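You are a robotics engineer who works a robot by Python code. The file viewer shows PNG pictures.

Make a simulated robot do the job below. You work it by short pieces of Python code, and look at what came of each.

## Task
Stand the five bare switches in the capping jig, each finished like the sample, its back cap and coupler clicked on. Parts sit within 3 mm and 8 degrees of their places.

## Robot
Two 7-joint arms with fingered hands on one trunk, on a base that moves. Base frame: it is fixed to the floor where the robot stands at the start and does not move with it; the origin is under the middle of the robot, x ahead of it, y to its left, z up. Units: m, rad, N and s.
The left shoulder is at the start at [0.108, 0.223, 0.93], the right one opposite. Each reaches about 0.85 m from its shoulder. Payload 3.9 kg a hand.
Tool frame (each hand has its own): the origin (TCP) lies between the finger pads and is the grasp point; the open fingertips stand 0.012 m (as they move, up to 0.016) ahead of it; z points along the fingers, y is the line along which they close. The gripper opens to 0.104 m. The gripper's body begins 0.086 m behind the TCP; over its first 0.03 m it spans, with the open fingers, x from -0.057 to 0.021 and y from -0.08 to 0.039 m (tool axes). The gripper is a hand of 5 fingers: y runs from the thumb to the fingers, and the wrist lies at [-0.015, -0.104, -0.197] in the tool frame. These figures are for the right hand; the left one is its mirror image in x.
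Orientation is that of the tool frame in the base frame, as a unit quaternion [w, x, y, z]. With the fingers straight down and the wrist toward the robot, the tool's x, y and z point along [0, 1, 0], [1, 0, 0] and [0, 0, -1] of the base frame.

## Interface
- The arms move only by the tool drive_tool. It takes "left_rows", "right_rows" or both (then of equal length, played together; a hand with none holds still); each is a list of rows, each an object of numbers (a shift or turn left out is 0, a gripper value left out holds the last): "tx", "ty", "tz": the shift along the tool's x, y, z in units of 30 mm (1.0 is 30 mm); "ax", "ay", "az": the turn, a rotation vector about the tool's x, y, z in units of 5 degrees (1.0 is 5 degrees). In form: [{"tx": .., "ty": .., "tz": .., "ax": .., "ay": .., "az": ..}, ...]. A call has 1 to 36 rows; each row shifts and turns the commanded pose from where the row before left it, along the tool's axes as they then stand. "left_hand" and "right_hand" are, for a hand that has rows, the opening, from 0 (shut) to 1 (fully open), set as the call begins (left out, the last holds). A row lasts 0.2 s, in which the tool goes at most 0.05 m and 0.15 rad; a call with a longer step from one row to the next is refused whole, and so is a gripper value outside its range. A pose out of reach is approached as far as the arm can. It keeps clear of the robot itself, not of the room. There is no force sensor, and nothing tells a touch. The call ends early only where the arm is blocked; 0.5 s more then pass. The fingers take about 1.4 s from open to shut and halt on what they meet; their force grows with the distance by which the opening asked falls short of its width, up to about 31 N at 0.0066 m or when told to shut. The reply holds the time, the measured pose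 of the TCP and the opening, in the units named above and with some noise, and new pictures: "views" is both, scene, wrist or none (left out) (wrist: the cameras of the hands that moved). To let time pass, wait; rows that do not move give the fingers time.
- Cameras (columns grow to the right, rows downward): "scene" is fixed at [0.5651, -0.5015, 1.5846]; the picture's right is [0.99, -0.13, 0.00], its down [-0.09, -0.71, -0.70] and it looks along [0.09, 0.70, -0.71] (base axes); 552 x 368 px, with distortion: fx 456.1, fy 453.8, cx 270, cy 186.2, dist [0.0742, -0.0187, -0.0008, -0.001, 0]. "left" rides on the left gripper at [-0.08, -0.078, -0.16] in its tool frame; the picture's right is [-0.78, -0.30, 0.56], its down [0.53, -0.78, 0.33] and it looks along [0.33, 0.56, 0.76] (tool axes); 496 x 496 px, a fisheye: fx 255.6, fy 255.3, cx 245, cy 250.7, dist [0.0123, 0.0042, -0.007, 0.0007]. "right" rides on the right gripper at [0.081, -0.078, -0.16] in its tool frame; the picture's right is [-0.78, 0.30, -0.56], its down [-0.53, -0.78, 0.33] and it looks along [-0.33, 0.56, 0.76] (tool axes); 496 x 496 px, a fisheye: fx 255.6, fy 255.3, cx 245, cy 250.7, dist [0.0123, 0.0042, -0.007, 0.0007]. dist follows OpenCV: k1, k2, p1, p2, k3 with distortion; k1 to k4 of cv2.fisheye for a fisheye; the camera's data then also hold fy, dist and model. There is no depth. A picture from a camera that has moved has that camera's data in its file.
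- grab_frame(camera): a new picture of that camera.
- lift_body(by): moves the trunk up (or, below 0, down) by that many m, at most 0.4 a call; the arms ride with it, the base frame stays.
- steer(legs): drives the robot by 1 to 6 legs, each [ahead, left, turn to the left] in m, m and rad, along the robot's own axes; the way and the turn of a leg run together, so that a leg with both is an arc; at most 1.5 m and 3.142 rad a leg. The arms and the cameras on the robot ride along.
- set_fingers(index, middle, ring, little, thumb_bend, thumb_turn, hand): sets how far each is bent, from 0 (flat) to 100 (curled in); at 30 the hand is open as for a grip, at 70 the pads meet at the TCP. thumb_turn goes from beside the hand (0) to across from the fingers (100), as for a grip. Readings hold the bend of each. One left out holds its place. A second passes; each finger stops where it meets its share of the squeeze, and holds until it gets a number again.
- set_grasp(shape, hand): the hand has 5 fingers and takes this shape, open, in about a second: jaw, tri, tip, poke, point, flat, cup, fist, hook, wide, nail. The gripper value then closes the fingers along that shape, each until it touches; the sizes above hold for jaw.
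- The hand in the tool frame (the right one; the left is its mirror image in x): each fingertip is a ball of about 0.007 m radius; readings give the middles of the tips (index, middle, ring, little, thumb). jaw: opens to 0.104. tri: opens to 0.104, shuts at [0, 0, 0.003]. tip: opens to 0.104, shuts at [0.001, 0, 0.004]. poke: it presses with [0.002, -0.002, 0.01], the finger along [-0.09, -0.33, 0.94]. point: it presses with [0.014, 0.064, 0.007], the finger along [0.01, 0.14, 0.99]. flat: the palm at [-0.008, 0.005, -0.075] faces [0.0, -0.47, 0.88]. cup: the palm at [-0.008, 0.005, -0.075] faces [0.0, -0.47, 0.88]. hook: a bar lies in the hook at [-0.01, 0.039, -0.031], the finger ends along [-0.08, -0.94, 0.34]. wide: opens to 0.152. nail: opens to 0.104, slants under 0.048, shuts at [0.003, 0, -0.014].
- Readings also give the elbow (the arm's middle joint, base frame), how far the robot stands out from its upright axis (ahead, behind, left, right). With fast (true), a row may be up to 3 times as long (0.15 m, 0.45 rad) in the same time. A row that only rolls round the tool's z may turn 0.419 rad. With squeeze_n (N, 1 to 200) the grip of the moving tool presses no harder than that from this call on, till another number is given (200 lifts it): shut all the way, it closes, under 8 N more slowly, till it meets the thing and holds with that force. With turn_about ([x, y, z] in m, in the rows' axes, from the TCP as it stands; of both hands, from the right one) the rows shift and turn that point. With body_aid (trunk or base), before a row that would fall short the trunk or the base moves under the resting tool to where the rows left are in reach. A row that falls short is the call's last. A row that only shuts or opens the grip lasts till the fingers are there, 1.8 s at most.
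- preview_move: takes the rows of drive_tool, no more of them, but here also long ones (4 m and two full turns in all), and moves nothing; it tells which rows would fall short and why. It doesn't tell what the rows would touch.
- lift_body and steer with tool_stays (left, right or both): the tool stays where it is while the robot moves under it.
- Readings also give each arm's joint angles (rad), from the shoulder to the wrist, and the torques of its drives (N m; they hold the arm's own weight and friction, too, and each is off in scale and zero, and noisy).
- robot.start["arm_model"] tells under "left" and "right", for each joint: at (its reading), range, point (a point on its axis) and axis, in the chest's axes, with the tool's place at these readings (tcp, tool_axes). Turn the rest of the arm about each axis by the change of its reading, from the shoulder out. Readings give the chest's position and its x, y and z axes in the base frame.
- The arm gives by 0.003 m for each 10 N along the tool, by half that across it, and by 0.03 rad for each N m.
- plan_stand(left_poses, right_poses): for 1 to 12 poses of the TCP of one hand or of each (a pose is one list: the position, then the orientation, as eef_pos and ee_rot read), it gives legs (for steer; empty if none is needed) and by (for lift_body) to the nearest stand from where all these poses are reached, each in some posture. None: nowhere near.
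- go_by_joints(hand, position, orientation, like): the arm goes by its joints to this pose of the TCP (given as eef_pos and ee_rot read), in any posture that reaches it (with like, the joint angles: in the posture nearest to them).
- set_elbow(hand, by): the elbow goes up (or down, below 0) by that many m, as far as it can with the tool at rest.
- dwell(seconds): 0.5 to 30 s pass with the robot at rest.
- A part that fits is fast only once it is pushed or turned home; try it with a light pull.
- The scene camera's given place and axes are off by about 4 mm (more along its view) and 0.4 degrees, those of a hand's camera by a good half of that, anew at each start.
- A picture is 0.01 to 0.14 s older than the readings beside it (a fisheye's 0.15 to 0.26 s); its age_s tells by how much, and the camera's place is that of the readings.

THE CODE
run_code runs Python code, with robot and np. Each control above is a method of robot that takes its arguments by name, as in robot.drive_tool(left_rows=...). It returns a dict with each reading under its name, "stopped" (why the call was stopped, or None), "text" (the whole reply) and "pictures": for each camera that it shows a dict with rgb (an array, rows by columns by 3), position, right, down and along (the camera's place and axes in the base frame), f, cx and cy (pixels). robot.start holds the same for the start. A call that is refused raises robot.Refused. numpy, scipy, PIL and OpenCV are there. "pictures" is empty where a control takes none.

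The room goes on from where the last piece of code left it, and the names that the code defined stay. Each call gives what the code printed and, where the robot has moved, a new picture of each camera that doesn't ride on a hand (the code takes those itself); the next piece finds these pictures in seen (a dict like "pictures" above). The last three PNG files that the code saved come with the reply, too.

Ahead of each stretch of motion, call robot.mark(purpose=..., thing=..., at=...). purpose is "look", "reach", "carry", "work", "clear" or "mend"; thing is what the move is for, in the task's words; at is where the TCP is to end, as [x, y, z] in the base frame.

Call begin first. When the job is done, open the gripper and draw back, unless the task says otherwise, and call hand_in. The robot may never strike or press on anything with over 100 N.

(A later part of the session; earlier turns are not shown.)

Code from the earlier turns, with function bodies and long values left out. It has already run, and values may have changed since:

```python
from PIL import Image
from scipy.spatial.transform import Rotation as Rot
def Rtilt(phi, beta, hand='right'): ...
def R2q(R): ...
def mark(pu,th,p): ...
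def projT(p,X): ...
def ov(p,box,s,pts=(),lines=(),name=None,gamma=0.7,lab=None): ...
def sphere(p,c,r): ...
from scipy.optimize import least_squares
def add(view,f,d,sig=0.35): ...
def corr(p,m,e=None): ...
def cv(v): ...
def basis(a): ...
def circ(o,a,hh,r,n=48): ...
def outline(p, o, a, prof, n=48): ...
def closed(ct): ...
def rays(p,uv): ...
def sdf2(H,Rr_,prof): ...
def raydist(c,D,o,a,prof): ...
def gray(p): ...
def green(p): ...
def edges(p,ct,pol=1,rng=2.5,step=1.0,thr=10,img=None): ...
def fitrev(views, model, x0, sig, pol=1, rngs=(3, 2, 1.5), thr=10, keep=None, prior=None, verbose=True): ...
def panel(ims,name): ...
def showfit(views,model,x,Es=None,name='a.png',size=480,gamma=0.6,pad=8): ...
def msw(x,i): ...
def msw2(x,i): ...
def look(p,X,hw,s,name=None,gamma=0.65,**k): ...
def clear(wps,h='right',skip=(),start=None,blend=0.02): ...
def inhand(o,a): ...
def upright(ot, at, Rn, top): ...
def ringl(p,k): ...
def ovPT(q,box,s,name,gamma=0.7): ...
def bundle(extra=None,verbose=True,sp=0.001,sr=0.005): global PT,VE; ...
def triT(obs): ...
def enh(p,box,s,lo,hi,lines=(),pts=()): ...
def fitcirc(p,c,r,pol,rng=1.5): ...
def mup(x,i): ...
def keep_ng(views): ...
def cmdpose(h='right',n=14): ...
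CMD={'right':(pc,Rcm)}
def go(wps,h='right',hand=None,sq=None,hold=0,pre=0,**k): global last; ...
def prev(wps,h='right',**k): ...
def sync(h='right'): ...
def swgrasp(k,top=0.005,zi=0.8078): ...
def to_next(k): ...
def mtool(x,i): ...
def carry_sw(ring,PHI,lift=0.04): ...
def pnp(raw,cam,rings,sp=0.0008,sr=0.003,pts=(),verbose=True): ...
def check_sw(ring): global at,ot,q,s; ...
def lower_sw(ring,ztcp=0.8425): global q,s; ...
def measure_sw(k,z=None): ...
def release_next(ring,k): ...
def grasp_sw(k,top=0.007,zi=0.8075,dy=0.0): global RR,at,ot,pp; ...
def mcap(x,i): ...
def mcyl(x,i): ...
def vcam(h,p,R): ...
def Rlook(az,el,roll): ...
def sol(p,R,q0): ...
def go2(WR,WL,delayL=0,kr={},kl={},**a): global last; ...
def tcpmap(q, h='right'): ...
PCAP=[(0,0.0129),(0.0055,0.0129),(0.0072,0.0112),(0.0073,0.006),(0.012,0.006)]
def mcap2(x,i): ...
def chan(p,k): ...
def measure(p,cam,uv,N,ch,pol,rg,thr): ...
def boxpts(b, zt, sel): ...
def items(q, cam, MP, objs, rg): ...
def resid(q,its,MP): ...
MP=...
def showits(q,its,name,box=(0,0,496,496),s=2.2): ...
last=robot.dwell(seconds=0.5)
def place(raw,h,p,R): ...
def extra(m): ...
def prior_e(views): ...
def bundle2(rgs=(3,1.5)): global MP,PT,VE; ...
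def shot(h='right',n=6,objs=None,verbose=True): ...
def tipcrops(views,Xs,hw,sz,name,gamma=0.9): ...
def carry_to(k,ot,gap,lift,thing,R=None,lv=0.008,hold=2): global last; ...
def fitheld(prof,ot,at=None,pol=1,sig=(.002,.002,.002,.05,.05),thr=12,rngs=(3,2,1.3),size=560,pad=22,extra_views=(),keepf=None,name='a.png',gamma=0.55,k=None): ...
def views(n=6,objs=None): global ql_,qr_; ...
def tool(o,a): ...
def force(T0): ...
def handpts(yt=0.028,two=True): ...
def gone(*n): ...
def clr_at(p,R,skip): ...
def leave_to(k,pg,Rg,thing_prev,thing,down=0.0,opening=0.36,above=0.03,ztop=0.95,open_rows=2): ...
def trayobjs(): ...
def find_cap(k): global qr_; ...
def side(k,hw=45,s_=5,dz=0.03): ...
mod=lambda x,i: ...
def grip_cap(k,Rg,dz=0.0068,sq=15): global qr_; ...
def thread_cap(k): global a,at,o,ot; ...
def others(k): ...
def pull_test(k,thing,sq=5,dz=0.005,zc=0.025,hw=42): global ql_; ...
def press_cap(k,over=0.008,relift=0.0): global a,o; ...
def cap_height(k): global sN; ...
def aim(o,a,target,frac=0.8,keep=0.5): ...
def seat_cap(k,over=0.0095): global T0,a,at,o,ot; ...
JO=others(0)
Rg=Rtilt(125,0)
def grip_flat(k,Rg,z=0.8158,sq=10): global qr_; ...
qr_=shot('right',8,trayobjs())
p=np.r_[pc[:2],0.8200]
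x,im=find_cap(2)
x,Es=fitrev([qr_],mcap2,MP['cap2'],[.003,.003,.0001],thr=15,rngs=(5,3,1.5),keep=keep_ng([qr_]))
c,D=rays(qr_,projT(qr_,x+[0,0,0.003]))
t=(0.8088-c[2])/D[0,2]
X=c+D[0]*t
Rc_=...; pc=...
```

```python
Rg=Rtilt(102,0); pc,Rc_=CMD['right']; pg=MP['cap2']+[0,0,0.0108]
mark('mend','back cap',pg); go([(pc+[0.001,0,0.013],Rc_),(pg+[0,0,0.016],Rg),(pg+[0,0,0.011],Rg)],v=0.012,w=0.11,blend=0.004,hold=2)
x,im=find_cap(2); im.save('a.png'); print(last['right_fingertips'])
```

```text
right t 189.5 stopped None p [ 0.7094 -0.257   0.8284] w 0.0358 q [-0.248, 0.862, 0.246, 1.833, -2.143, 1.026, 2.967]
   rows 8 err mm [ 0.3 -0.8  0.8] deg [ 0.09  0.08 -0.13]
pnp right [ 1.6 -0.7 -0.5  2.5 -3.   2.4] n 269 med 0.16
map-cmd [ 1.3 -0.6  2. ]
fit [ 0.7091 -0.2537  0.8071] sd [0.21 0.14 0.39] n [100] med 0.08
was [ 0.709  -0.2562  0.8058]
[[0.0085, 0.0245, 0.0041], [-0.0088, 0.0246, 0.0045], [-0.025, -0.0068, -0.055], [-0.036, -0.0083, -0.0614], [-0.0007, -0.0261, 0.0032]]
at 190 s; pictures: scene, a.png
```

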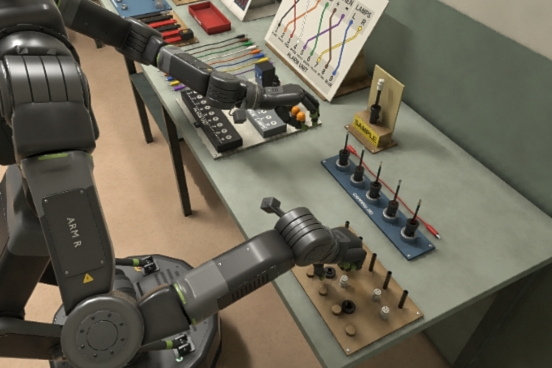

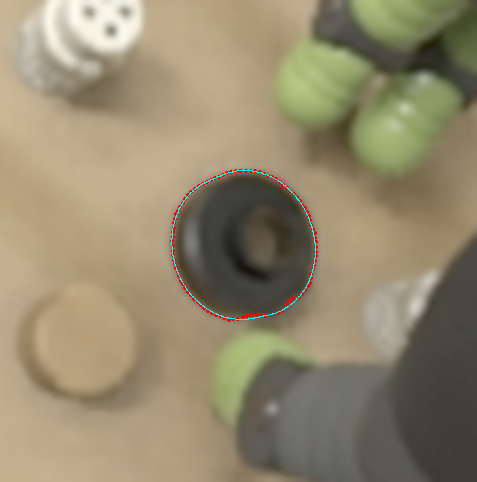

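```python
c,D=rays(qr_,projT(qr_,x+[0,0,0.003])); t=(0.8088-c[2])/D[0,2]; X=c+D[0]*t; MP['cap2']=np.r_[X[:2],0.8058]; print(MP['cap2'])
pm,Rm=tcpmap(qr_); dm=pm-CMD['right'][0]
pg=np.r_[MP['cap2'][:2]-dm[:2]*0.7,0.8132]+Rg[:,1]*0.0005
T0=np.array(last['right_joint torques'])
mark('mend','back cap',pg); go([(pg,Rg)],v=0.006,vend=0.003,hold=1); print(force(T0))
qr_=shot('right',4,trayobjs()); pm,Rm=tcpmap(qr_); print('tcp map',pm,last['right_fingertips'],last['right_elbow'])
showfit([qr_],mcap2,MP['cap2'],None,'a.png',size=520,pad=25)
```

```text
[ 0.7097 -0.2541  0.8058]
right t 190.8 stopped None p [ 0.7108 -0.2544  0.8189] w 0.0363 q [-0.185, 0.702, 0.309, 1.808, -2.222, 1.133, 2.847]
   rows 6 err mm [ 1.5 -0.7  5.7] deg [ 0.16 -0.01  0.02]
[-3.6 -2.5  6.9]
pnp right [ 0.  -0.3  0.3 -0.2 -2.4  2. ] n 270 med 0.19
tcp map [ 0.7109 -0.2539  0.8185] [[0.0077, 0.025, 0.0039], [-0.0088, 0.0246, 0.0045], [-0.025, -0.0068, -0.055], [-0.036, -0.0083, -0.0614], [-0.0006, -0.0272, 0.0029]] [0.3824, -0.136, 0.9752]
at 191 s; pictures: scene, a.png
```

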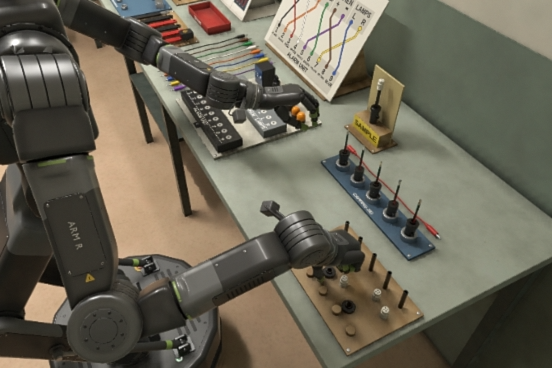

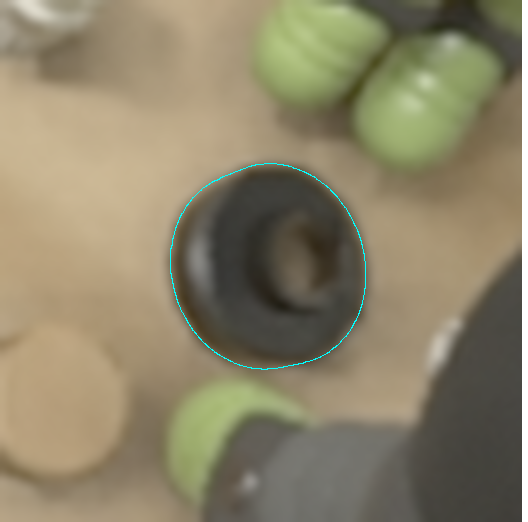

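```python
Rx=lambda d:Rot.from_euler('x',d,degrees=True).as_matrix()
Rg=Rtilt(102,0)@Rx(-3); pg=np.r_[MP['cap2'][:2],0.8247]-Rtilt(102,0)[:,1]*0.0018
mark('mend','back cap',pg); go([(pg,Rg)],v=0.006,hold=1)
qr_=shot('right',4,trayobjs()); pm,Rm=tcpmap(qr_); print('tcp map',pm,'cap in tool',Rm.T@(MP['cap2']-pm),last['right_fingertips'])
```

```text
right t 191.8 stopped None p [ 0.7085 -0.2549  0.8261] w 0.0362 q [-0.223, 0.689, 0.354, 1.836, -2.194, 1.101, 2.822]
   rows 3 err mm [ 0.5 -0.4  1.4] deg [ 0.17  0.28 -0.03]
pnp right [ 0.6  0.   0.8  0.4 -1.7  0.4] n 267 med 0.17
tcp map [ 0.7092 -0.2553  0.8257] cap in tool [ 0.0009 -0.0002  0.0199] [[0.0084, 0.0257, 0.0037], [-0.0088, 0.0246, 0.0045], [-0.025, -0.0068, -0.055], [-0.036, -0.0083, -0.0614], [0.0, -0.027, 0.0035]]
at 192 s; pictures: scene
```

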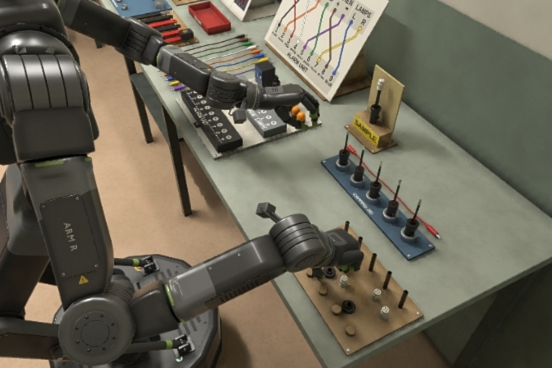

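```python
go([],hand=0.0,sq=6,hold=3); print(last['right_fingertips'])
qr_=shot('right',4,trayobjs()); pm,Rm=tcpmap(qr_); print('tcp map',pm)
x,Es=fitrev([qr_],mcap2,MP['cap2']+[0,0,0.001],[.002,.002,.0003],thr=12,rngs=(2.5,1.5),keep=keep_ng([qr_])); ot=Rm.T@(x-pm); print('in tool',ot)
showfit([qr_],mcap2,x,Es,'b.png',size=520,pad=25)
```

```text
right t 193.9 stopped None p [ 0.7085 -0.2558  0.8266] w 0.0043 q [-0.223, 0.689, 0.354, 1.84, -2.196, 1.103, 2.824]
   rows 3 err mm [ 0.6 -1.3  1.9] deg [ 0.17  0.28 -0.03]
[[0.0075, 0.0046, 0.0029], [-0.0091, 0.0068, 0.0031], [-0.0253, -0.0071, -0.0583], [-0.036, -0.0098, -0.0638], [-0.0001, -0.0093, 0.0022]]
pnp right [-0.1 -0.6  0.6  0.4 -3.3  0.8] n 268 med 0.18
tcp map [ 0.7091 -0.255   0.826 ]
fit [ 0.7085 -0.2544  0.8067] sd [0.18 0.12 0.3 ] n [43] med 0.13
in tool [ 0.0005 -0.0013  0.0192]
at 194 s; pictures: scene, b.png
```

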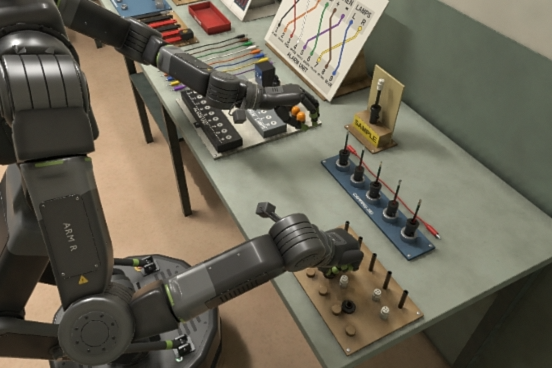

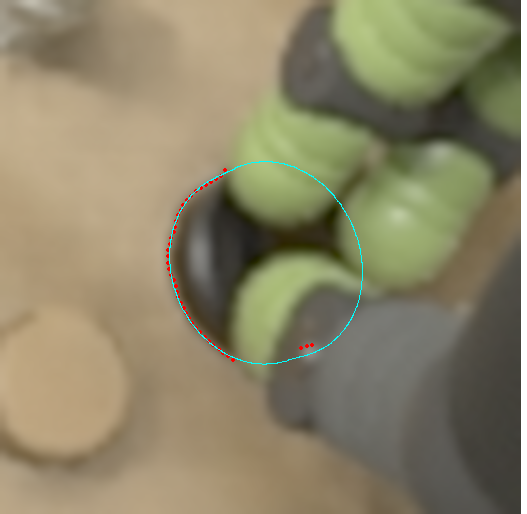

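```python
pc,Rc_=CMD['right']; Rg=Rtilt(102,0); p=np.r_[MP['cap2'][:2],0.853]
mark('mend','back cap',p); go([(pc+[0,0,0.008],Rc_),(p,Rg)],hand=0.35,v=0.012,blend=0.003)
last=robot.set_grasp(shape='nail',hand='right'); print(last['right_fingertips'],last['right_gripper_width'],last['right_bend'])
qr_=shot('right',4,trayobjs()); Image.fromarray(np.clip(qr_['rgb'],0,255).astype(np.uint8)).resize((992,992),Image.LANCZOS).save('a.png')
```

```text
right t 195.1 stopped None p [ 0.7102 -0.2544  0.8534] w 0.0355 q [-0.155, 0.682, 0.387, 1.885, -2.224, 1.26, 2.859]
   rows 4 err mm [ 0.5 -0.2  0.4] deg [ 0.23 -0.26 -0.13]
[[0.0009, 0.0575, 0.0028], [-0.0091, -0.0054, -0.0436], [-0.025, -0.0071, -0.0556], [-0.0365, -0.0077, -0.0622], [0.0005, -0.0585, 0.0018]] 0.0973 [31.0, 91.0, 95.0, 96.0, 33.0, 98.0]
pnp right [ 0.8  0.1 -0.9  1.6 -2.6 -0.3] n 241 med 0.19
at 196 s; pictures: scene, a.png
```

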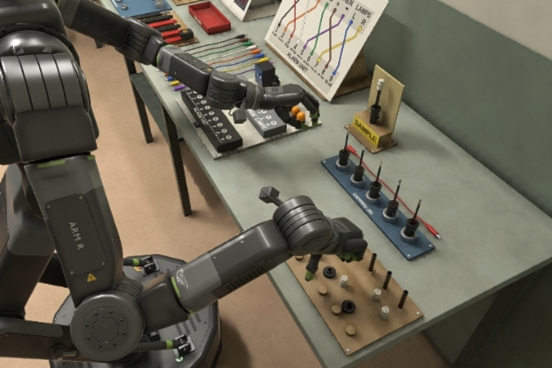

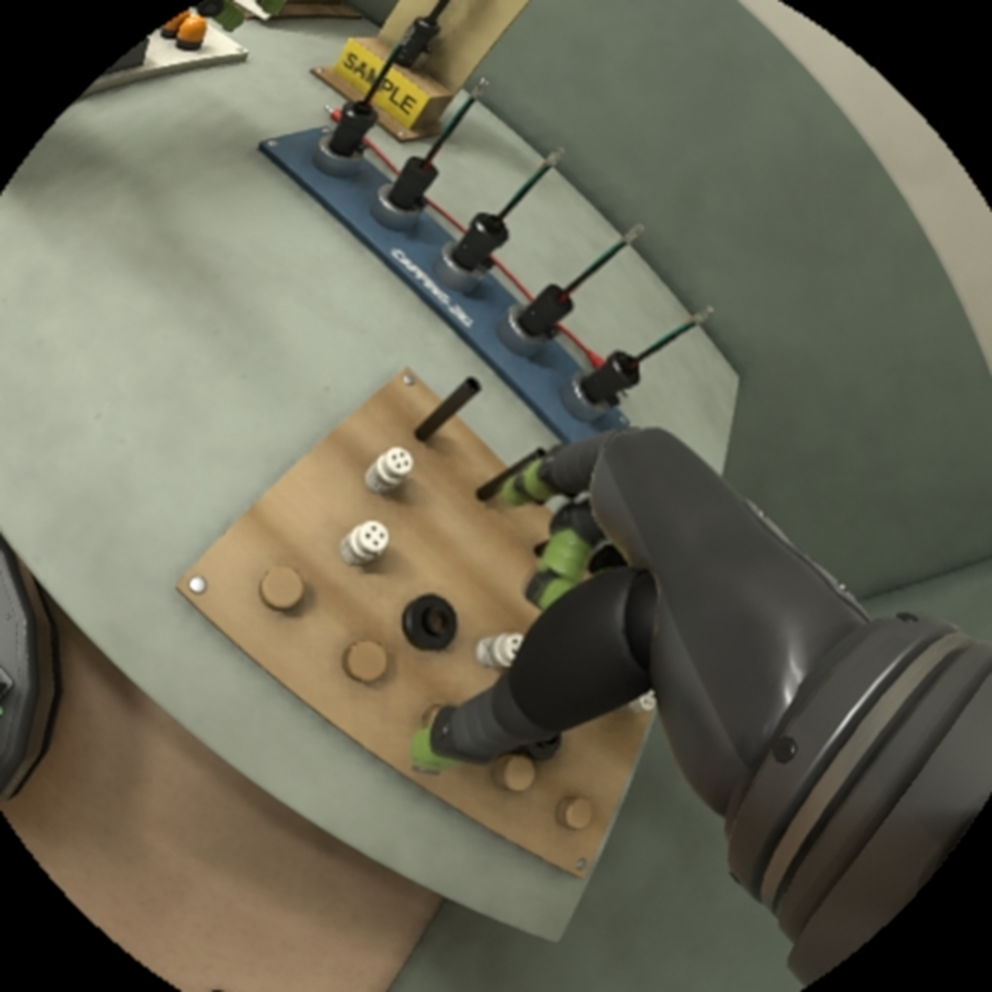

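```python
x,im=find_cap(2)
c,D=rays(qr_,projT(qr_,x+[0,0,0.003])); t=(0.8092-c[2])/D[0,2]; X=c+D[0]*t; MP['cap2']=np.r_[X[:2],0.8062]; print(MP['cap2'])
p=np.r_[MP['cap2'][:2],0.828]-Rg[:,0]*0.002
mark('mend','back cap',np.r_[p[:2],0.806]); go([(p,Rg)],hand=0.35,v=0.008,pre=2,hold=2); print(last['right_fingertips'],last['right_gripper_width'],last['right_bend'])
x,im=find_cap(2); pm,Rm=tcpmap(qr_); sN=shot('scene',8)
panel([look(qr_,pm,60,6),look(sN,MP['cap2']+[0,0,0.01],30,12)],'a.png')
```

```text
pnp right [ 0.8  0.1 -0.9  1.7 -2.9 -0.2] n 241 med 0.18
map-cmd [ 0.2 -0.   1.2]
fit [ 0.71   -0.254   0.8058] sd [0.07 0.06 0.1 ] n [94] med 0.09
was [ 0.7097 -0.2541  0.8058]
[ 0.7099 -0.2539  0.8062]
right t 202.1 stopped None p [ 0.712  -0.2557  0.8285] w 0.0365 q [-0.159, 0.656, 0.365, 1.833, -2.239, 1.208, 2.815]
   rows 9 err mm [1.7 0.2 0.5] deg [ 0.3  -0.35  0.02]
[[0.0023, 0.0247, -0.0135], [-0.0089, -0.0039, -0.0468], [-0.0254, -0.007, -0.0548], [-0.0369, -0.0085, -0.0616], [0.0012, -0.0266, -0.0152]] 0.0365 [67.0, 93.0, 95.0, 96.0, 45.0, 100.0]
pnp right [ 1.  -1.2 -1.4 -1.6 -1.  -0.9] n 258 med 0.14
map-cmd [1.7 0.6 2.4]
fit [ 0.7099 -0.2539  0.8062] sd [0.07 0.06 0.11] n [94] med 0.1
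was [ 0.7099 -0.2539  0.8062]
at 202 s; pictures: scene, a.png
```

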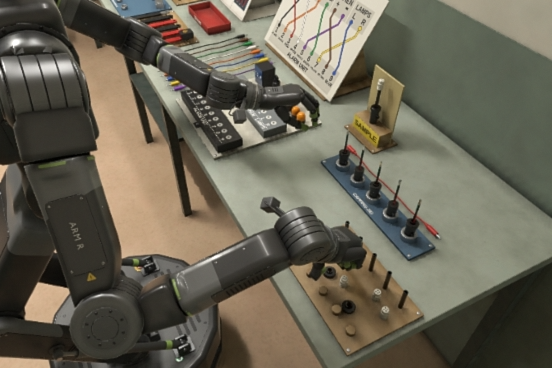

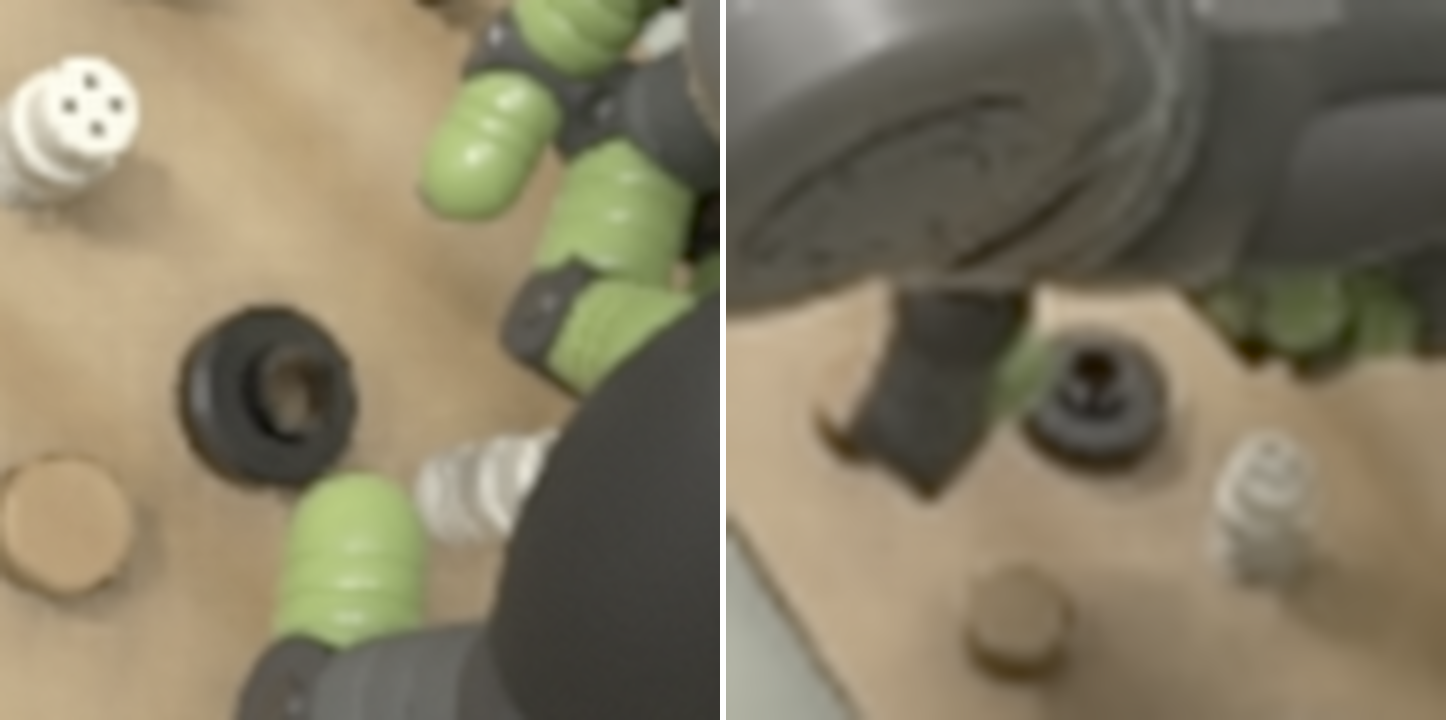

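```python
def grid(p,pm,Rm,xp,ys,zs):
    L=[projT(p,[pm+Rm@[xp,y,z] for y in np.linspace(ys[0],ys[-1],12)]) for z in zs]+[projT(p,[pm+Rm@[xp,y,z] for z in np.linspace(zs[0],zs[-1],12)]) for y in ys]
    return L
ql_=shot('left',6,JO)
c=projT(qr_,pm+Rm@[0,0,-0.03])[0]
i1=ov(qr_,(c[0]-70,c[1]-75,c[0]+70,c[1]+75),5.5,lines=grid(qr_,pm,Rm,-0.009,[-0.02,0,0.02,0.04],[-0.05,-0.04,-0.03,-0.02]),gamma=0.55)
c=projT(sN,pm+Rm@[-0.01,0,-0.02])[0]
i2=ov(sN,(c[0]-35,c[1]-30,c[0]+35,c[1]+35),11,lines=grid(sN,pm,Rm,-0.037,[-0.02,0,0.02,0.04],[-0.05,-0.04,-0.03,-0.02]),gamma=0.55)
panel([i1,i2],'a.png')
print(Rm.T@(PT['co3']-pm))
```

```text
pnp left [-0.4  0.2 -0.2 -1.6 -0.3  0.2] n 147 med 0.15
[-0.0341  0.0004  0.0012]
at 202 s; pictures: a.png
```

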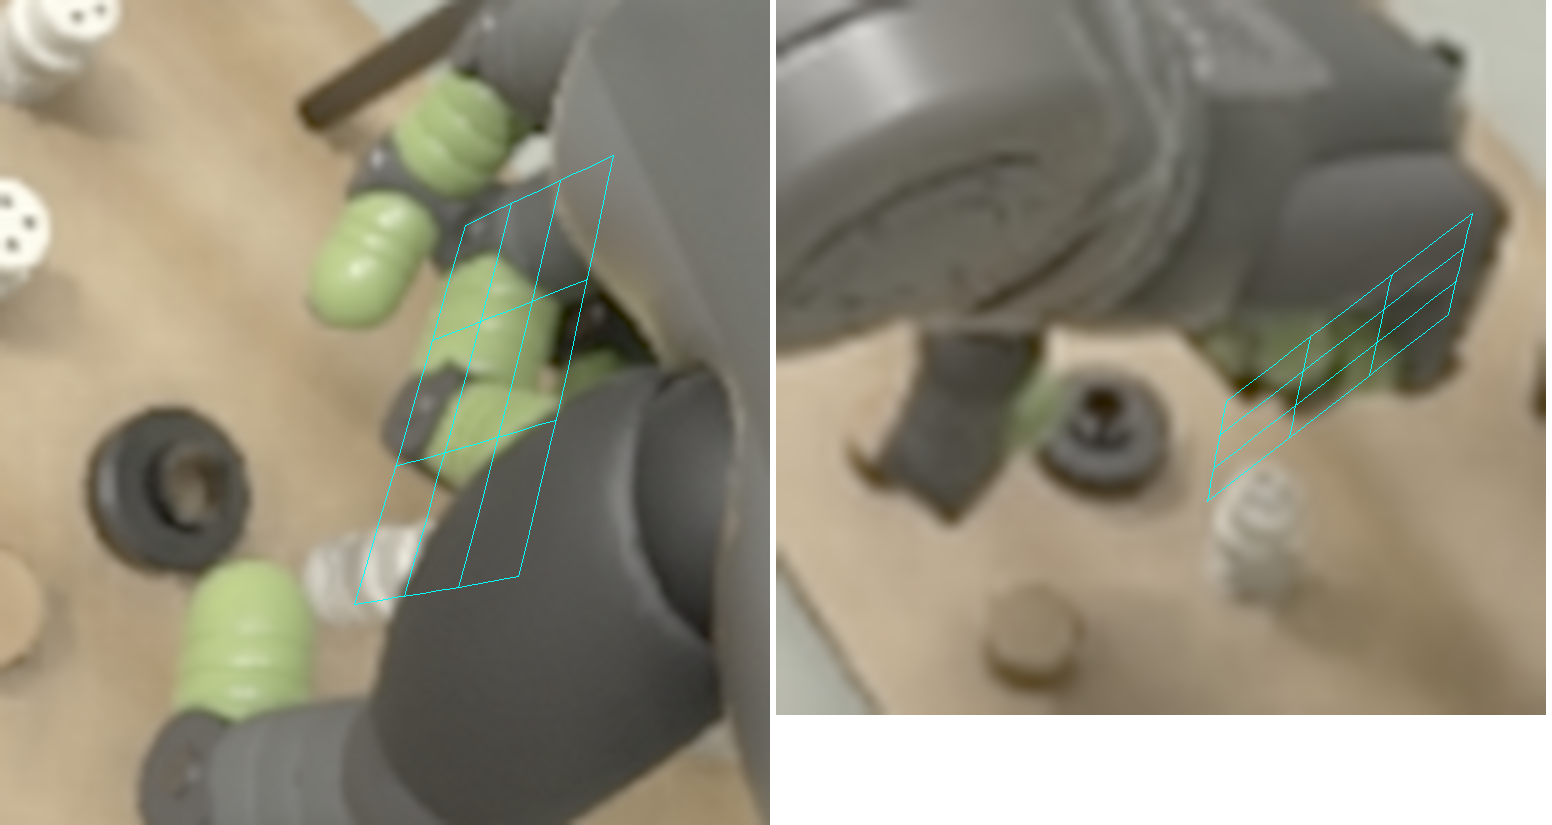

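```python
def onplane(p,uv,xp):
    c,D=rays(p,uv); ct=Rm.T@(c-pm); Dt=D@Rm; t=(xp-ct[0])/Dt[:,0]; return ct+Dt*t[:,None]
c=projT(sN,pm+Rm@[0,-0.035,-0.02])[0]
i2=ov(sN,(c[0]-22,c[1]-22,c[0]+22,c[1]+22),16,lines=grid(sN,pm,Rm,0.001,[-0.06,-0.05,-0.04,-0.03,-0.02],[-0.04,-0.03,-0.02,-0.01]),gamma=0.55)
c=projT(qr_,pm+Rm@[0,-0.04,-0.02])[0]
i1=ov(qr_,(c[0]-50,c[1]-50,c[0]+50,c[1]+50),7,lines=grid(qr_,pm,Rm,0.001,[-0.06,-0.05,-0.04,-0.03,-0.02],[-0.04,-0.03,-0.02,-0.01]),gamma=0.55)
panel([i1,i2],'a.png')
```

```text
at 202 s; pictures: a.png
```

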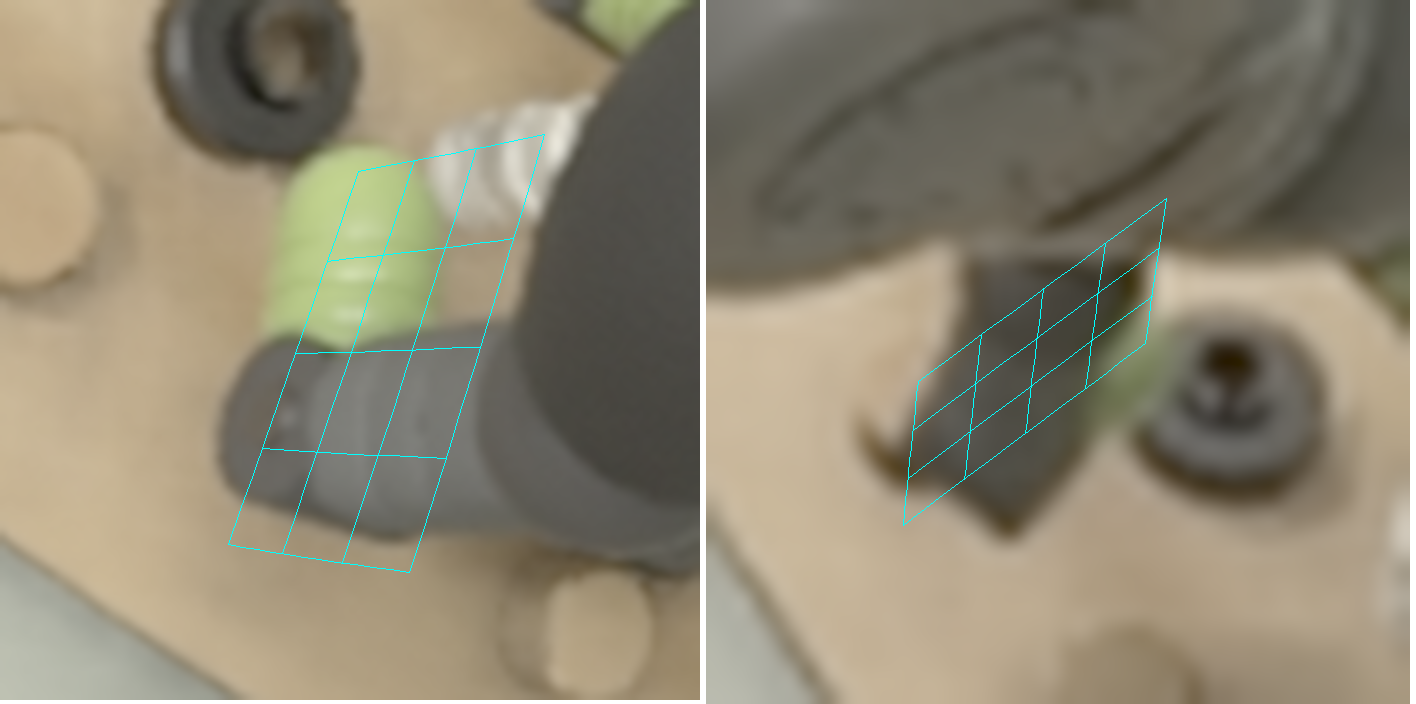

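```python
pc,Rc_=CMD['right']; Rg=Rtilt(102,0)@Rx(-3); p=np.r_[MP['cap2'][:2]-[0.001,0],0.846]
mark('mend','back cap',np.r_[p[:2],0.817]); go([(p,Rg)],v=0.012)
last=robot.set_grasp(shape='tri',hand='right')
p=np.r_[p[:2],0.8255]; go([(p,Rg)],hand=0.31,v=0.008,pre=3,hold=2); print(last['right_fingertips'])
x,im=find_cap(2); im.save('a.png'); pm,Rm=tcpmap(qr_); print(pm,Rm.T@(x-pm))
```

```text
right t 203.0 stopped None p [ 0.7088 -0.2553  0.8457] w 0.0365 q [-0.187, 0.649, 0.414, 1.883, -2.211, 1.203, 2.812]
   rows 2 err mm [-0.  -1.3 -0.3] deg [ 0.14 -0.04 -0.03]
right t 207.1 stopped None p [ 0.7101 -0.2538  0.8275] w 0.0337 q [-0.19, 0.623, 0.393, 1.847, -2.229, 1.161, 2.779]
   rows 9 err mm [1.2 0.1 2. ] deg [ 0.14 -0.04 -0.03]
[[0.009, 0.0233, 0.004], [-0.009, 0.0237, 0.0037], [-0.0254, -0.007, -0.0548], [-0.0354, -0.0081, -0.0616], [0.0006, -0.0234, 0.0029]]
pnp right [ 0.3 -0.4 -0.4  0.2 -2.2  0.8] n 258 med 0.2
map-cmd [1.2 0.6 2.4]
fit [ 0.7098 -0.2538  0.8062] sd [0.08 0.06 0.1 ] n [84] med 0.12
was [ 0.7099 -0.2539  0.8062]
[ 0.7101 -0.2533  0.8279] [-0.0006 -0.0014  0.0216]
at 207 s; pictures: scene, a.png
```

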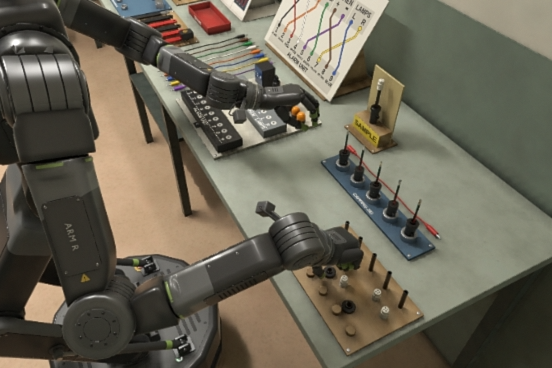

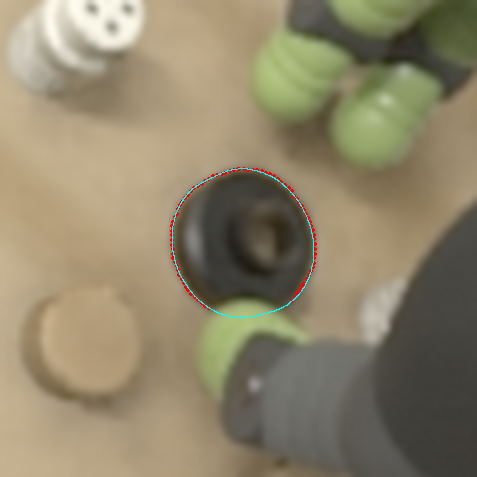

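```python
Rg=Rtilt(102,0)@Rx(-1.6); pc,Rc_=CMD['right']; p=np.r_[pc[:2]+[0.0003,-0.0003],0.8150]
T0=np.array(last['right_joint torques'])
go([(p,Rg)],v=0.005,vend=0.003); print(force(T0),last['right_fingertips'])
go([],hand=0.0,sq=3.5,hold=2); print(force(T0),last['right_fingertips'])
qr_=shot('right',4,trayobjs()); pm,Rm=tcpmap(qr_); print('tcp map',pm)
x,Es=fitrev([qr_],mcap2,MP['cap2'],[.002,.002,.0003],thr=12,rngs=(2.5,1.5),keep=keep_ng([qr_])); ot=Rm.T@(x-pm); print('in tool',ot)
showfit([qr_],mcap2,x,Es,'b.png',size=520,pad=25)
```

```text
right t 208.1 stopped None p [ 0.7102 -0.2537  0.8182] w 0.0339 q [-0.182, 0.621, 0.377, 1.82, -2.238, 1.159, 2.773]
   rows 4 err mm [1.1 0.5 3.2] deg [ 0.27 -0.34 -0.13]
[-3.3 -0.1  5.7] [[0.009, 0.0233, 0.004], [-0.009, 0.0237, 0.0037], [-0.0254, -0.007, -0.0548], [-0.0354, -0.0081, -0.0616], [0.0006, -0.0234, 0.0029]]
right t 209.6 stopped None p [ 0.7096 -0.254   0.8187] w 0.0165 q [-0.18, 0.625, 0.375, 1.819, -2.238, 1.164, 2.775]
   rows 2 err mm [0.5 0.3 3.7] deg [ 0.2  -0.1  -0.03]
[-1.1  0.3  4.3] [[0.0082, 0.0125, 0.0038], [-0.0094, 0.0132, 0.003], [-0.0251, -0.0072, -0.0578], [-0.0364, -0.0081, -0.0631], [0.0001, -0.0207, 0.0028]]
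pnp right [ 1.2  0.1 -0.1  0.6 -1.7  2.2] n 274 med 0.18
tcp map [ 0.7099 -0.2545  0.8192]
fit [ 0.7063 -0.2555  0.8063] sd [0.17 0.11 0.3 ] n [57] med 0.11
in tool [-0.0003 -0.0041  0.0128]
at 210 s; pictures: scene, b.png
```

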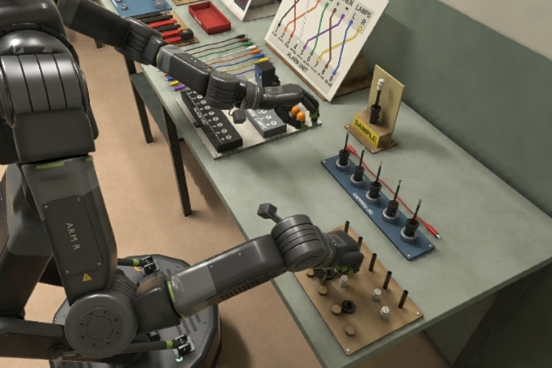

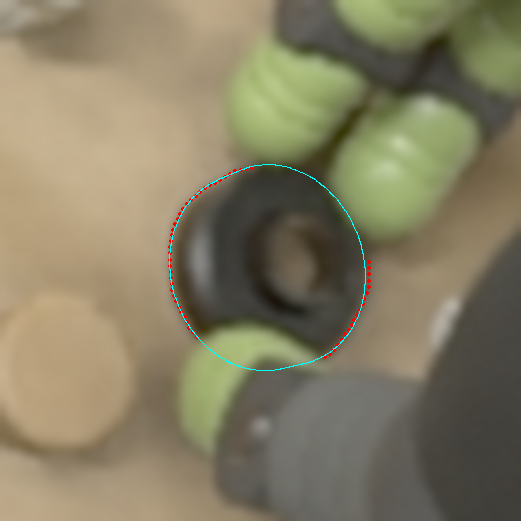

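```python
pc,Rc_=CMD['right']
mark('carry','back cap',np.r_[MP['sw2'][:2],0.943]); go([(pc+[0,0,0.017],Rc_)],v=0.006,hold=1); print(last['right_fingertips'])
qr_=shot('right',4,trayobjs()); pm,Rm=tcpmap(qr_)
x,Es=fitrev([qr_],mcap2,pm+Rm@ot,[.002,.002,.001],thr=12,rngs=(2.5,1.5),keep=keep_ng([qr_])); print('in tool',Rm.T@(x-pm))
panel([showfit([qr_],mcap2,x,Es,None,size=520,pad=25)[0],look(shot('scene',8),MP['cap2']+[0,0,0.01],25,12)],'b.png')
```

```text
right t 211.1 stopped None p [ 0.7094 -0.2545  0.8327] w 0.0154 q [-0.176, 0.637, 0.389, 1.852, -2.232, 1.197, 2.801]
   rows 5 err mm [ 0.3 -0.3  0.7] deg [ 0.36 -0.11 -0.03]
[[0.0095, 0.0092, 0.0037], [-0.0086, 0.0128, 0.0026], [-0.025, -0.0053, -0.0626], [-0.0379, -0.0072, -0.0668], [-0.0001, -0.0194, 0.0034]]
pnp right [ 0.4 -0.5  0.2  0.4 -0.2  0.3] n 258 med 0.15
fit [ 0.7075 -0.2552  0.8199] sd [0.37 0.25 0.69] n [49] med 0.26
in tool [-0.0004 -0.0031  0.013 ]
at 211 s; pictures: scene, b.png
```

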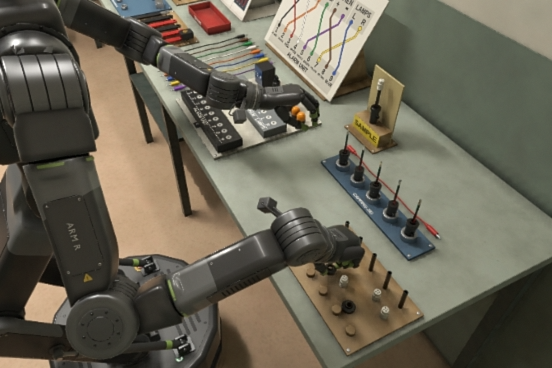

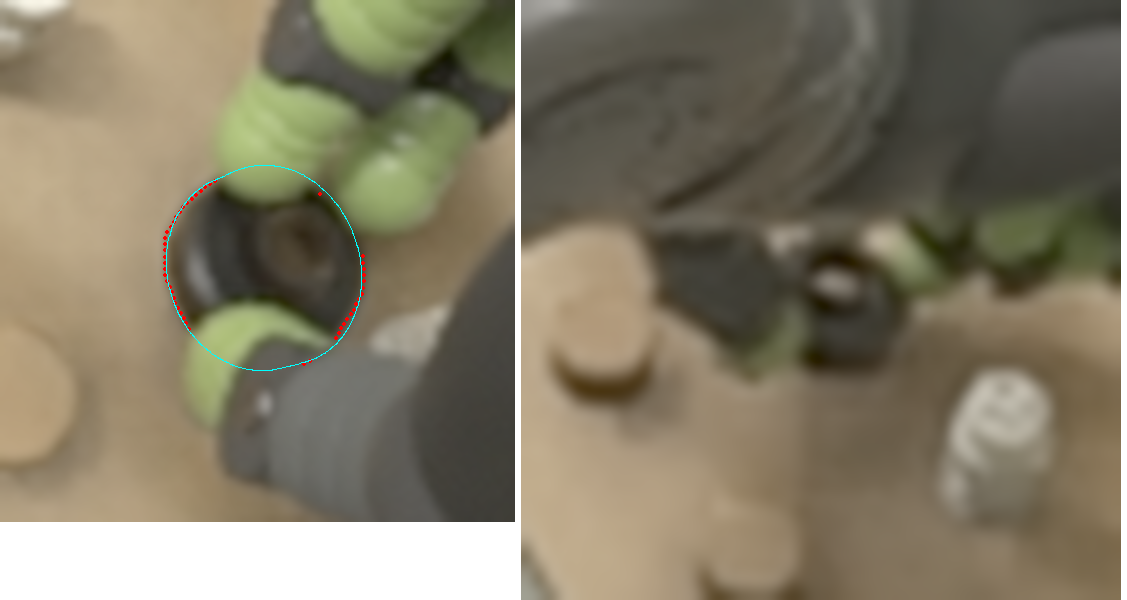

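```python
qr_=shot('right',10,trayobjs()); sN=shot('scene',12); pm,Rm=tcpmap(qr_)
def cmodel(p,o,a): return [closed(projT(p,circ(o,a,h_,r_,40))) for h_,r_ in ((0,0.0129),(0.0072,0.0112),(0.012,0.006),(0.012,0.0043))]
ims=[]
for tilt,dy,dz in ((0,-0.003,0.013),(15,-0.0045,0.013),(25,-0.006,0.013)):
    a_=Rm@np.array([0,np.sin(np.radians(tilt)),-np.cos(np.radians(tilt))]); o_=pm+Rm@[0,dy,dz]
    im=Image.new('RGB',(480,960)); im.paste(look(qr_,pm+Rm@[0,-0.003,0.01],30,8,lines=cmodel(qr_,o_,a_),gamma=0.45),(0,0)); im.paste(look(sN,pm+Rm@[0,-0.003,0.01],15,16,lines=cmodel(sN,o_,a_),gamma=0.5),(0,480)); ims.append(im)
panel(ims,'a.png')
panel([look(qr_,pm+Rm@[0,-0.003,0.01],30,12,gamma=0.4),look(sN,pm+Rm@[0,-0.003,0.01],15,24,gamma=0.5)],'b.png')
HP=handpts(0.024)
for phi in (90,100,110,120,130,140,150): print(phi,clr_at([0.6757,-0.2387,0.818],Rtilt(phi,0),('peg2',)))
```

```text
pnp right [ 0.4 -0.5  0.2  0.4 -0.1  0.4] n 255 med 0.16
90 {'table': 6, 'co2': 6, 'co3': 21, 'peg1': 27, 'peg3': 28}
100 {'co2': 2, 'table': 6, 'co3': 18, 'peg1': 23, 'peg3': 31}
110 {'co2': -1, 'table': 6, 'co3': 18, 'peg1': 18, 'peg3': 27}
120 {'co2': -1, 'table': 6, 'peg1': 14, 'co3': 19, 'peg3': 22}
130 {'co2': 2, 'table': 6, 'peg1': 10, 'peg3': 18, 'co3': 23}
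140 {'co2': -1, 'peg1': 6, 'table': 6, 'peg3': 13, 'co3': 28}
150 {'co2': -1, 'peg1': 3, 'table': 6, 'peg3': 9, 'co3': 31}
at 211 s; pictures: a.png, b.png
```

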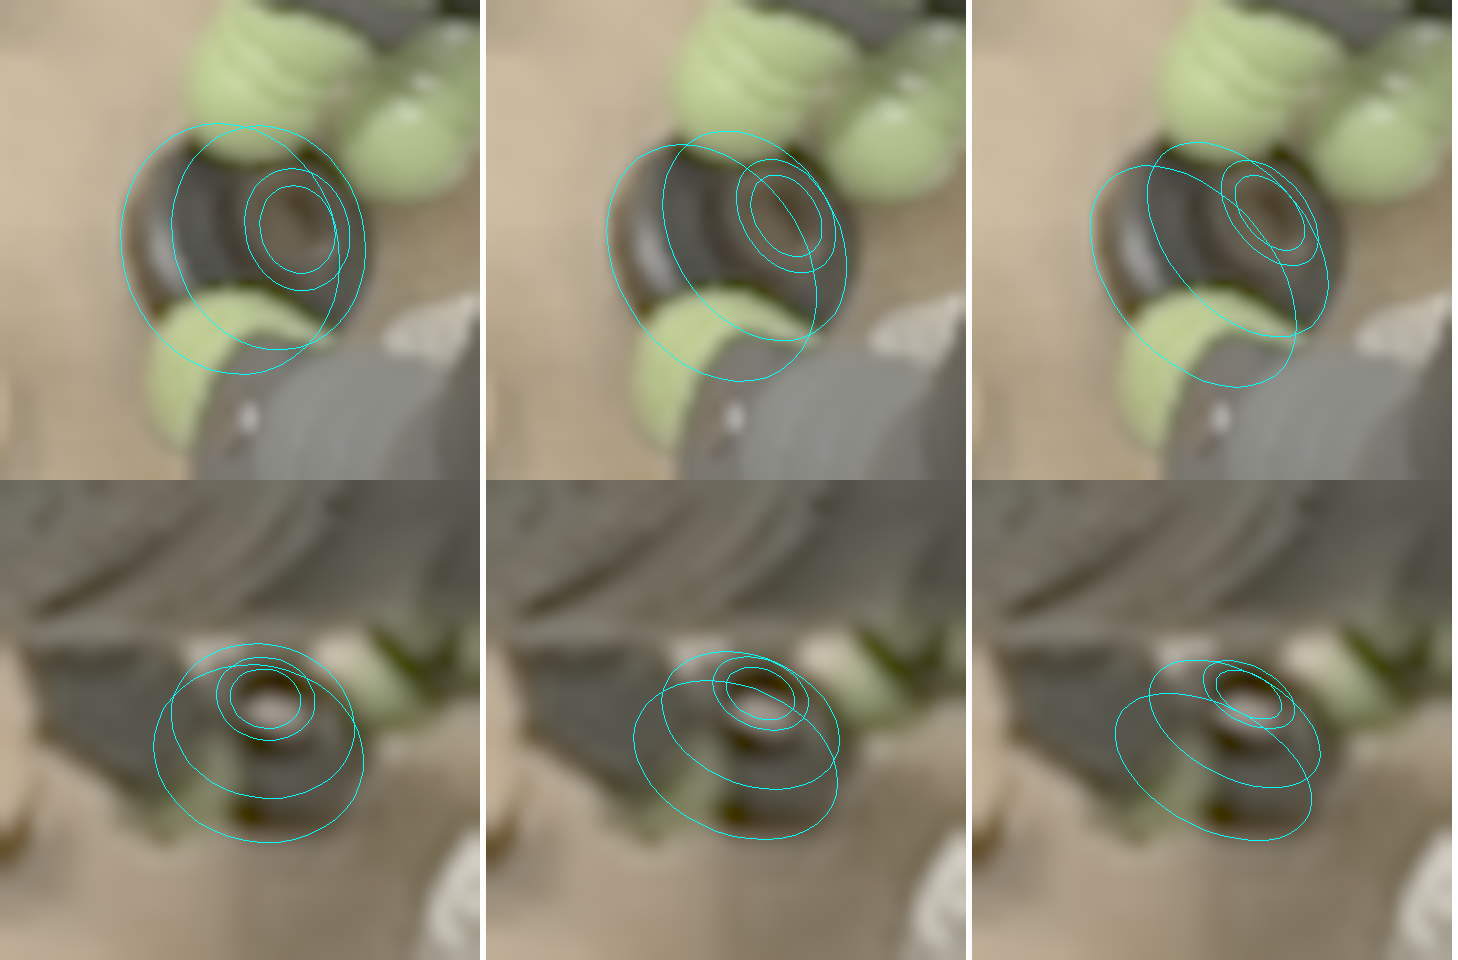

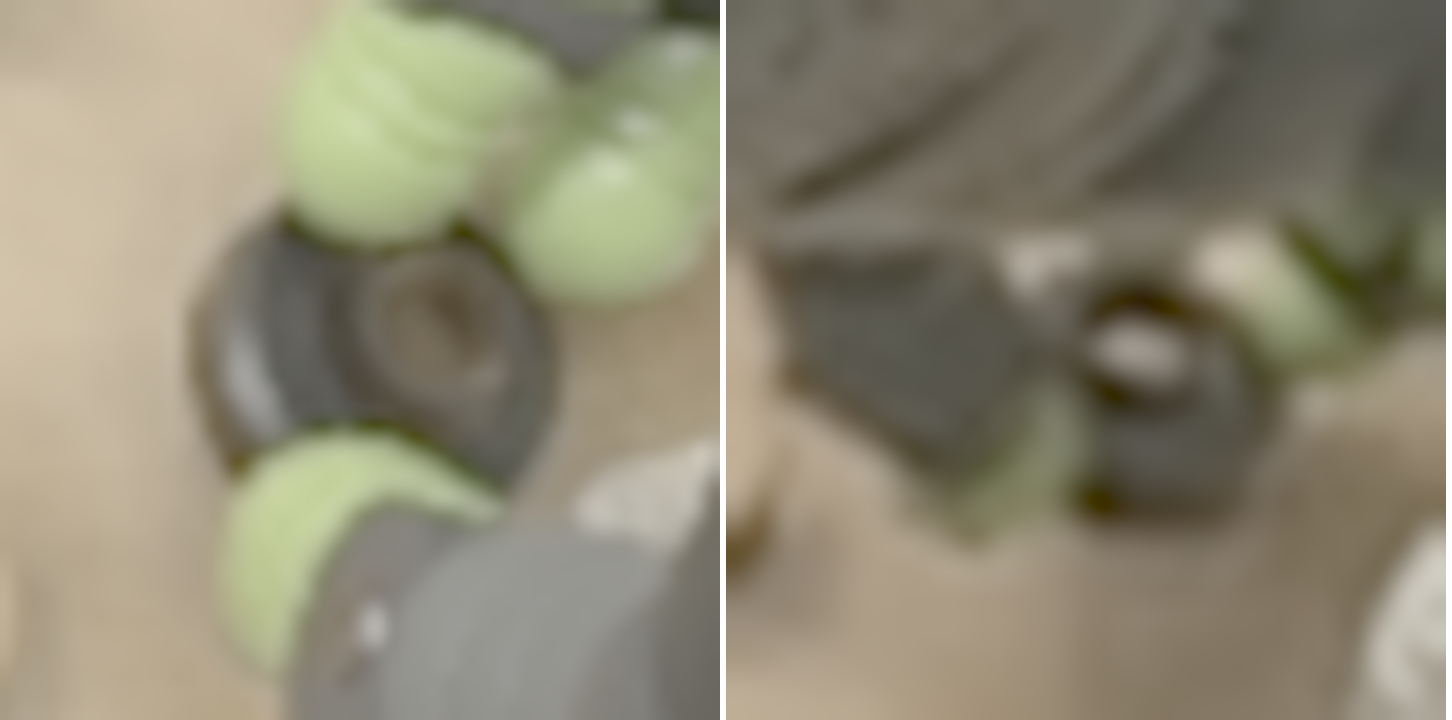

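```python
X0=pm+Rm@[0,-0.003,0.01]
def px(p,hw,s,u,v): 
    c=projT(p,X0)[0]; return np.array([int(c[0]-hw)+(u+0.5)/s-0.5,int(c[1]-hw)+(v+0.5)/s-0.5])
top_r=px(qr_,30,12,435,322); top_s=px(sN,15,24,1135-726,335)
E_r=np.array([px(qr_,30,12,*q) for q in [(270,208),(235,240),(200,292),(187,340),(195,410),(215,455),(530,455),(553,400),(555,350),(535,305)]])
E_s=np.array([px(sN,15,24,q[0]-726,q[1]) for q in [(1130,535),(1200,528),(1255,490),(1283,430)]])
def res(x):
    o_=pm+Rm@x[:3]; a_=Rm@np.array([x[3],x[4],-1.]); a_/=np.linalg.norm(a_); out=[]
    for p,E,T in ((qr_,E_r,top_r),(sN,E_s,top_s)):
        c,D=rays(p,E); s,t=raydist(c,D,o_,a_,PCAP); out+=list(s/t*p['f']/0.5); out+=list((projT(p,o_+a_*0.012)[0]-T)/0.6)
    return np.r_[out,(x-[0,-0.004,0.013,0,0])/[.003,.003,.003,.3,.3]]
s=least_squares(res,[0,-0.004,0.013,0.1,0.2],x_scale=[.001]*3+[.05]*2,diff_step=None); print(s.x,np.sqrt(np.diag(np.linalg.inv(s.jac.T@s.jac))),s.fun.round(1))
ot=s.x[:3]; at=np.array([s.x[3],s.x[4],-1.]); at/=np.linalg.norm(at); o_=pm+Rm@ot; a_=Rm@at; print(o_,a_)
panel([look(qr_,X0,30,10,lines=cmodel(qr_,o_,a_),gamma=0.45),look(sN,X0,15,20,lines=cmodel(sN,o_,a_),gamma=0.5)],'a.png')
```

```text
[-0.0012 -0.003   0.0146  0.1192  0.1861] [0.0002 0.0004 0.0002 0.0369 0.0436] [-0.5 -0.7 -1.1 -0.8 -0.6 -0.6 -2.4 -0.7  0.5 -0.   0.6 -0.5 -0.5 -0.5 -0.7 -0.1  0.4 -0.7 -0.4  0.3  0.5  0.4  0.6]
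[ 0.7078 -0.2561  0.8183] [0.1247 0.1392 0.9824]
at 211 s; pictures: a.png
```

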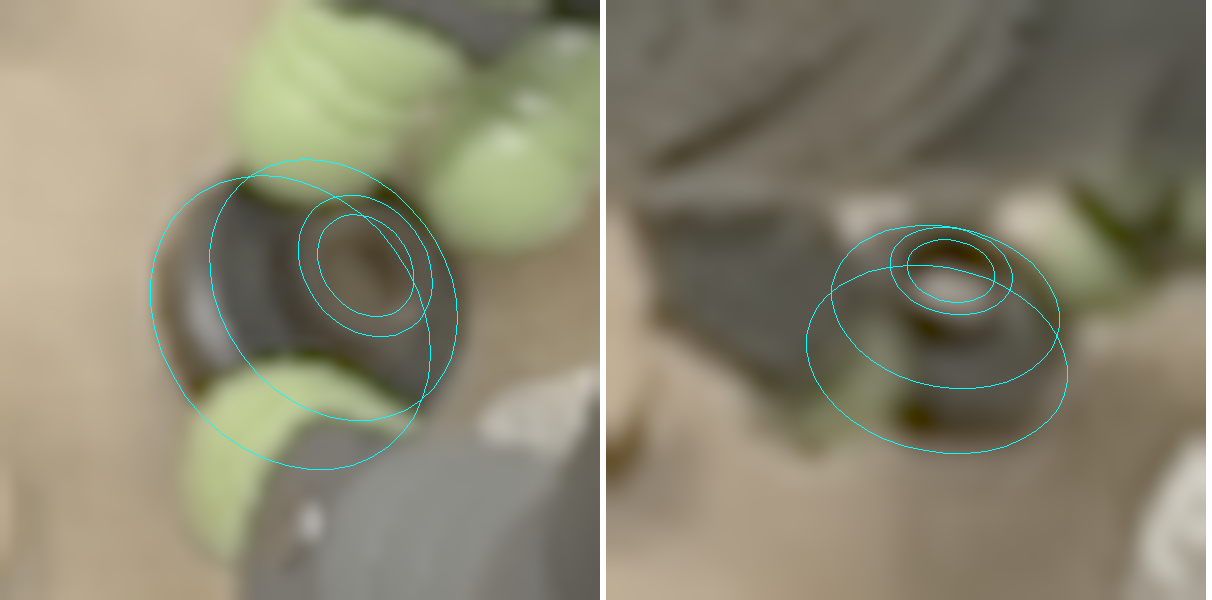

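```python
PEG={2:np.array([0.6758,-0.2387,0.8145]),4:np.array([0.6753,-0.3309,0.8145])}
Rg=Rtilt(93,0)@Rx(0); oh=ot+at*0.002; pc,Rc_=CMD['right']
p1=PEG[2]+[0,0,0.0075]-Rg@oh
W=[(pc+[-0.004,0.002,0.006],Rc_),(p1+[0.005,-0.002,0.003],Rg),(p1,Rg)]
print(p1,clear(W,blend=0.004)); assert prev(W+[(np.r_[p1[:2],0.816],Rg)],v=0.012,w=0.06,blend=0.004)
mark('mend','back cap',p1-[0,0,0.01]); go(W,v=0.012,w=0.06,vend=0.005,blend=0.004,hold=2); print(last['right_fingertips'])
qr_=shot('right',6,trayobjs()); sN=shot('scene',8); pm,Rm=tcpmap(qr_); o_=pm+Rm@ot; a_=Rm@at; print('to peg',((pm+Rm@oh-PEG[2])*1000).round(1))
X0=pm+Rm@[0,-0.003,0.01]
panel([look(qr_,X0,30,10,lines=cmodel(qr_,o_,a_),gamma=0.45),look(sN,X0,15,20,lines=cmodel(sN,o_,a_),gamma=0.5)],'a.png')
```

```text
[ 0.6784 -0.2376  0.8347] {'co2': 7, 'peg2': 11, 'peg3': 14, 'co3': 18, 'table': 20}
7 ['every row is in reach']
right t 212.8 stopped None p [ 0.6794 -0.2375  0.8366] w 0.0154 q [-0.188, 0.436, 0.489, 2.019, -2.456, 1.358, 2.899]
   rows 8 err mm [1.  0.  1.9] deg [ 0.16 -0.02  0.02]
[[0.0091, 0.0081, 0.003], [-0.0095, 0.0145, 0.0026], [-0.025, -0.0053, -0.0626], [-0.0379, -0.0072, -0.0668], [-0.0001, -0.0194, 0.0034]]
pnp right [ 0.4 -0.7  0.  -1.1 -3.  -1.4] n 268 med 0.17
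to peg [1.3 0.4 9.5]
at 213 s; pictures: scene, a.png
```

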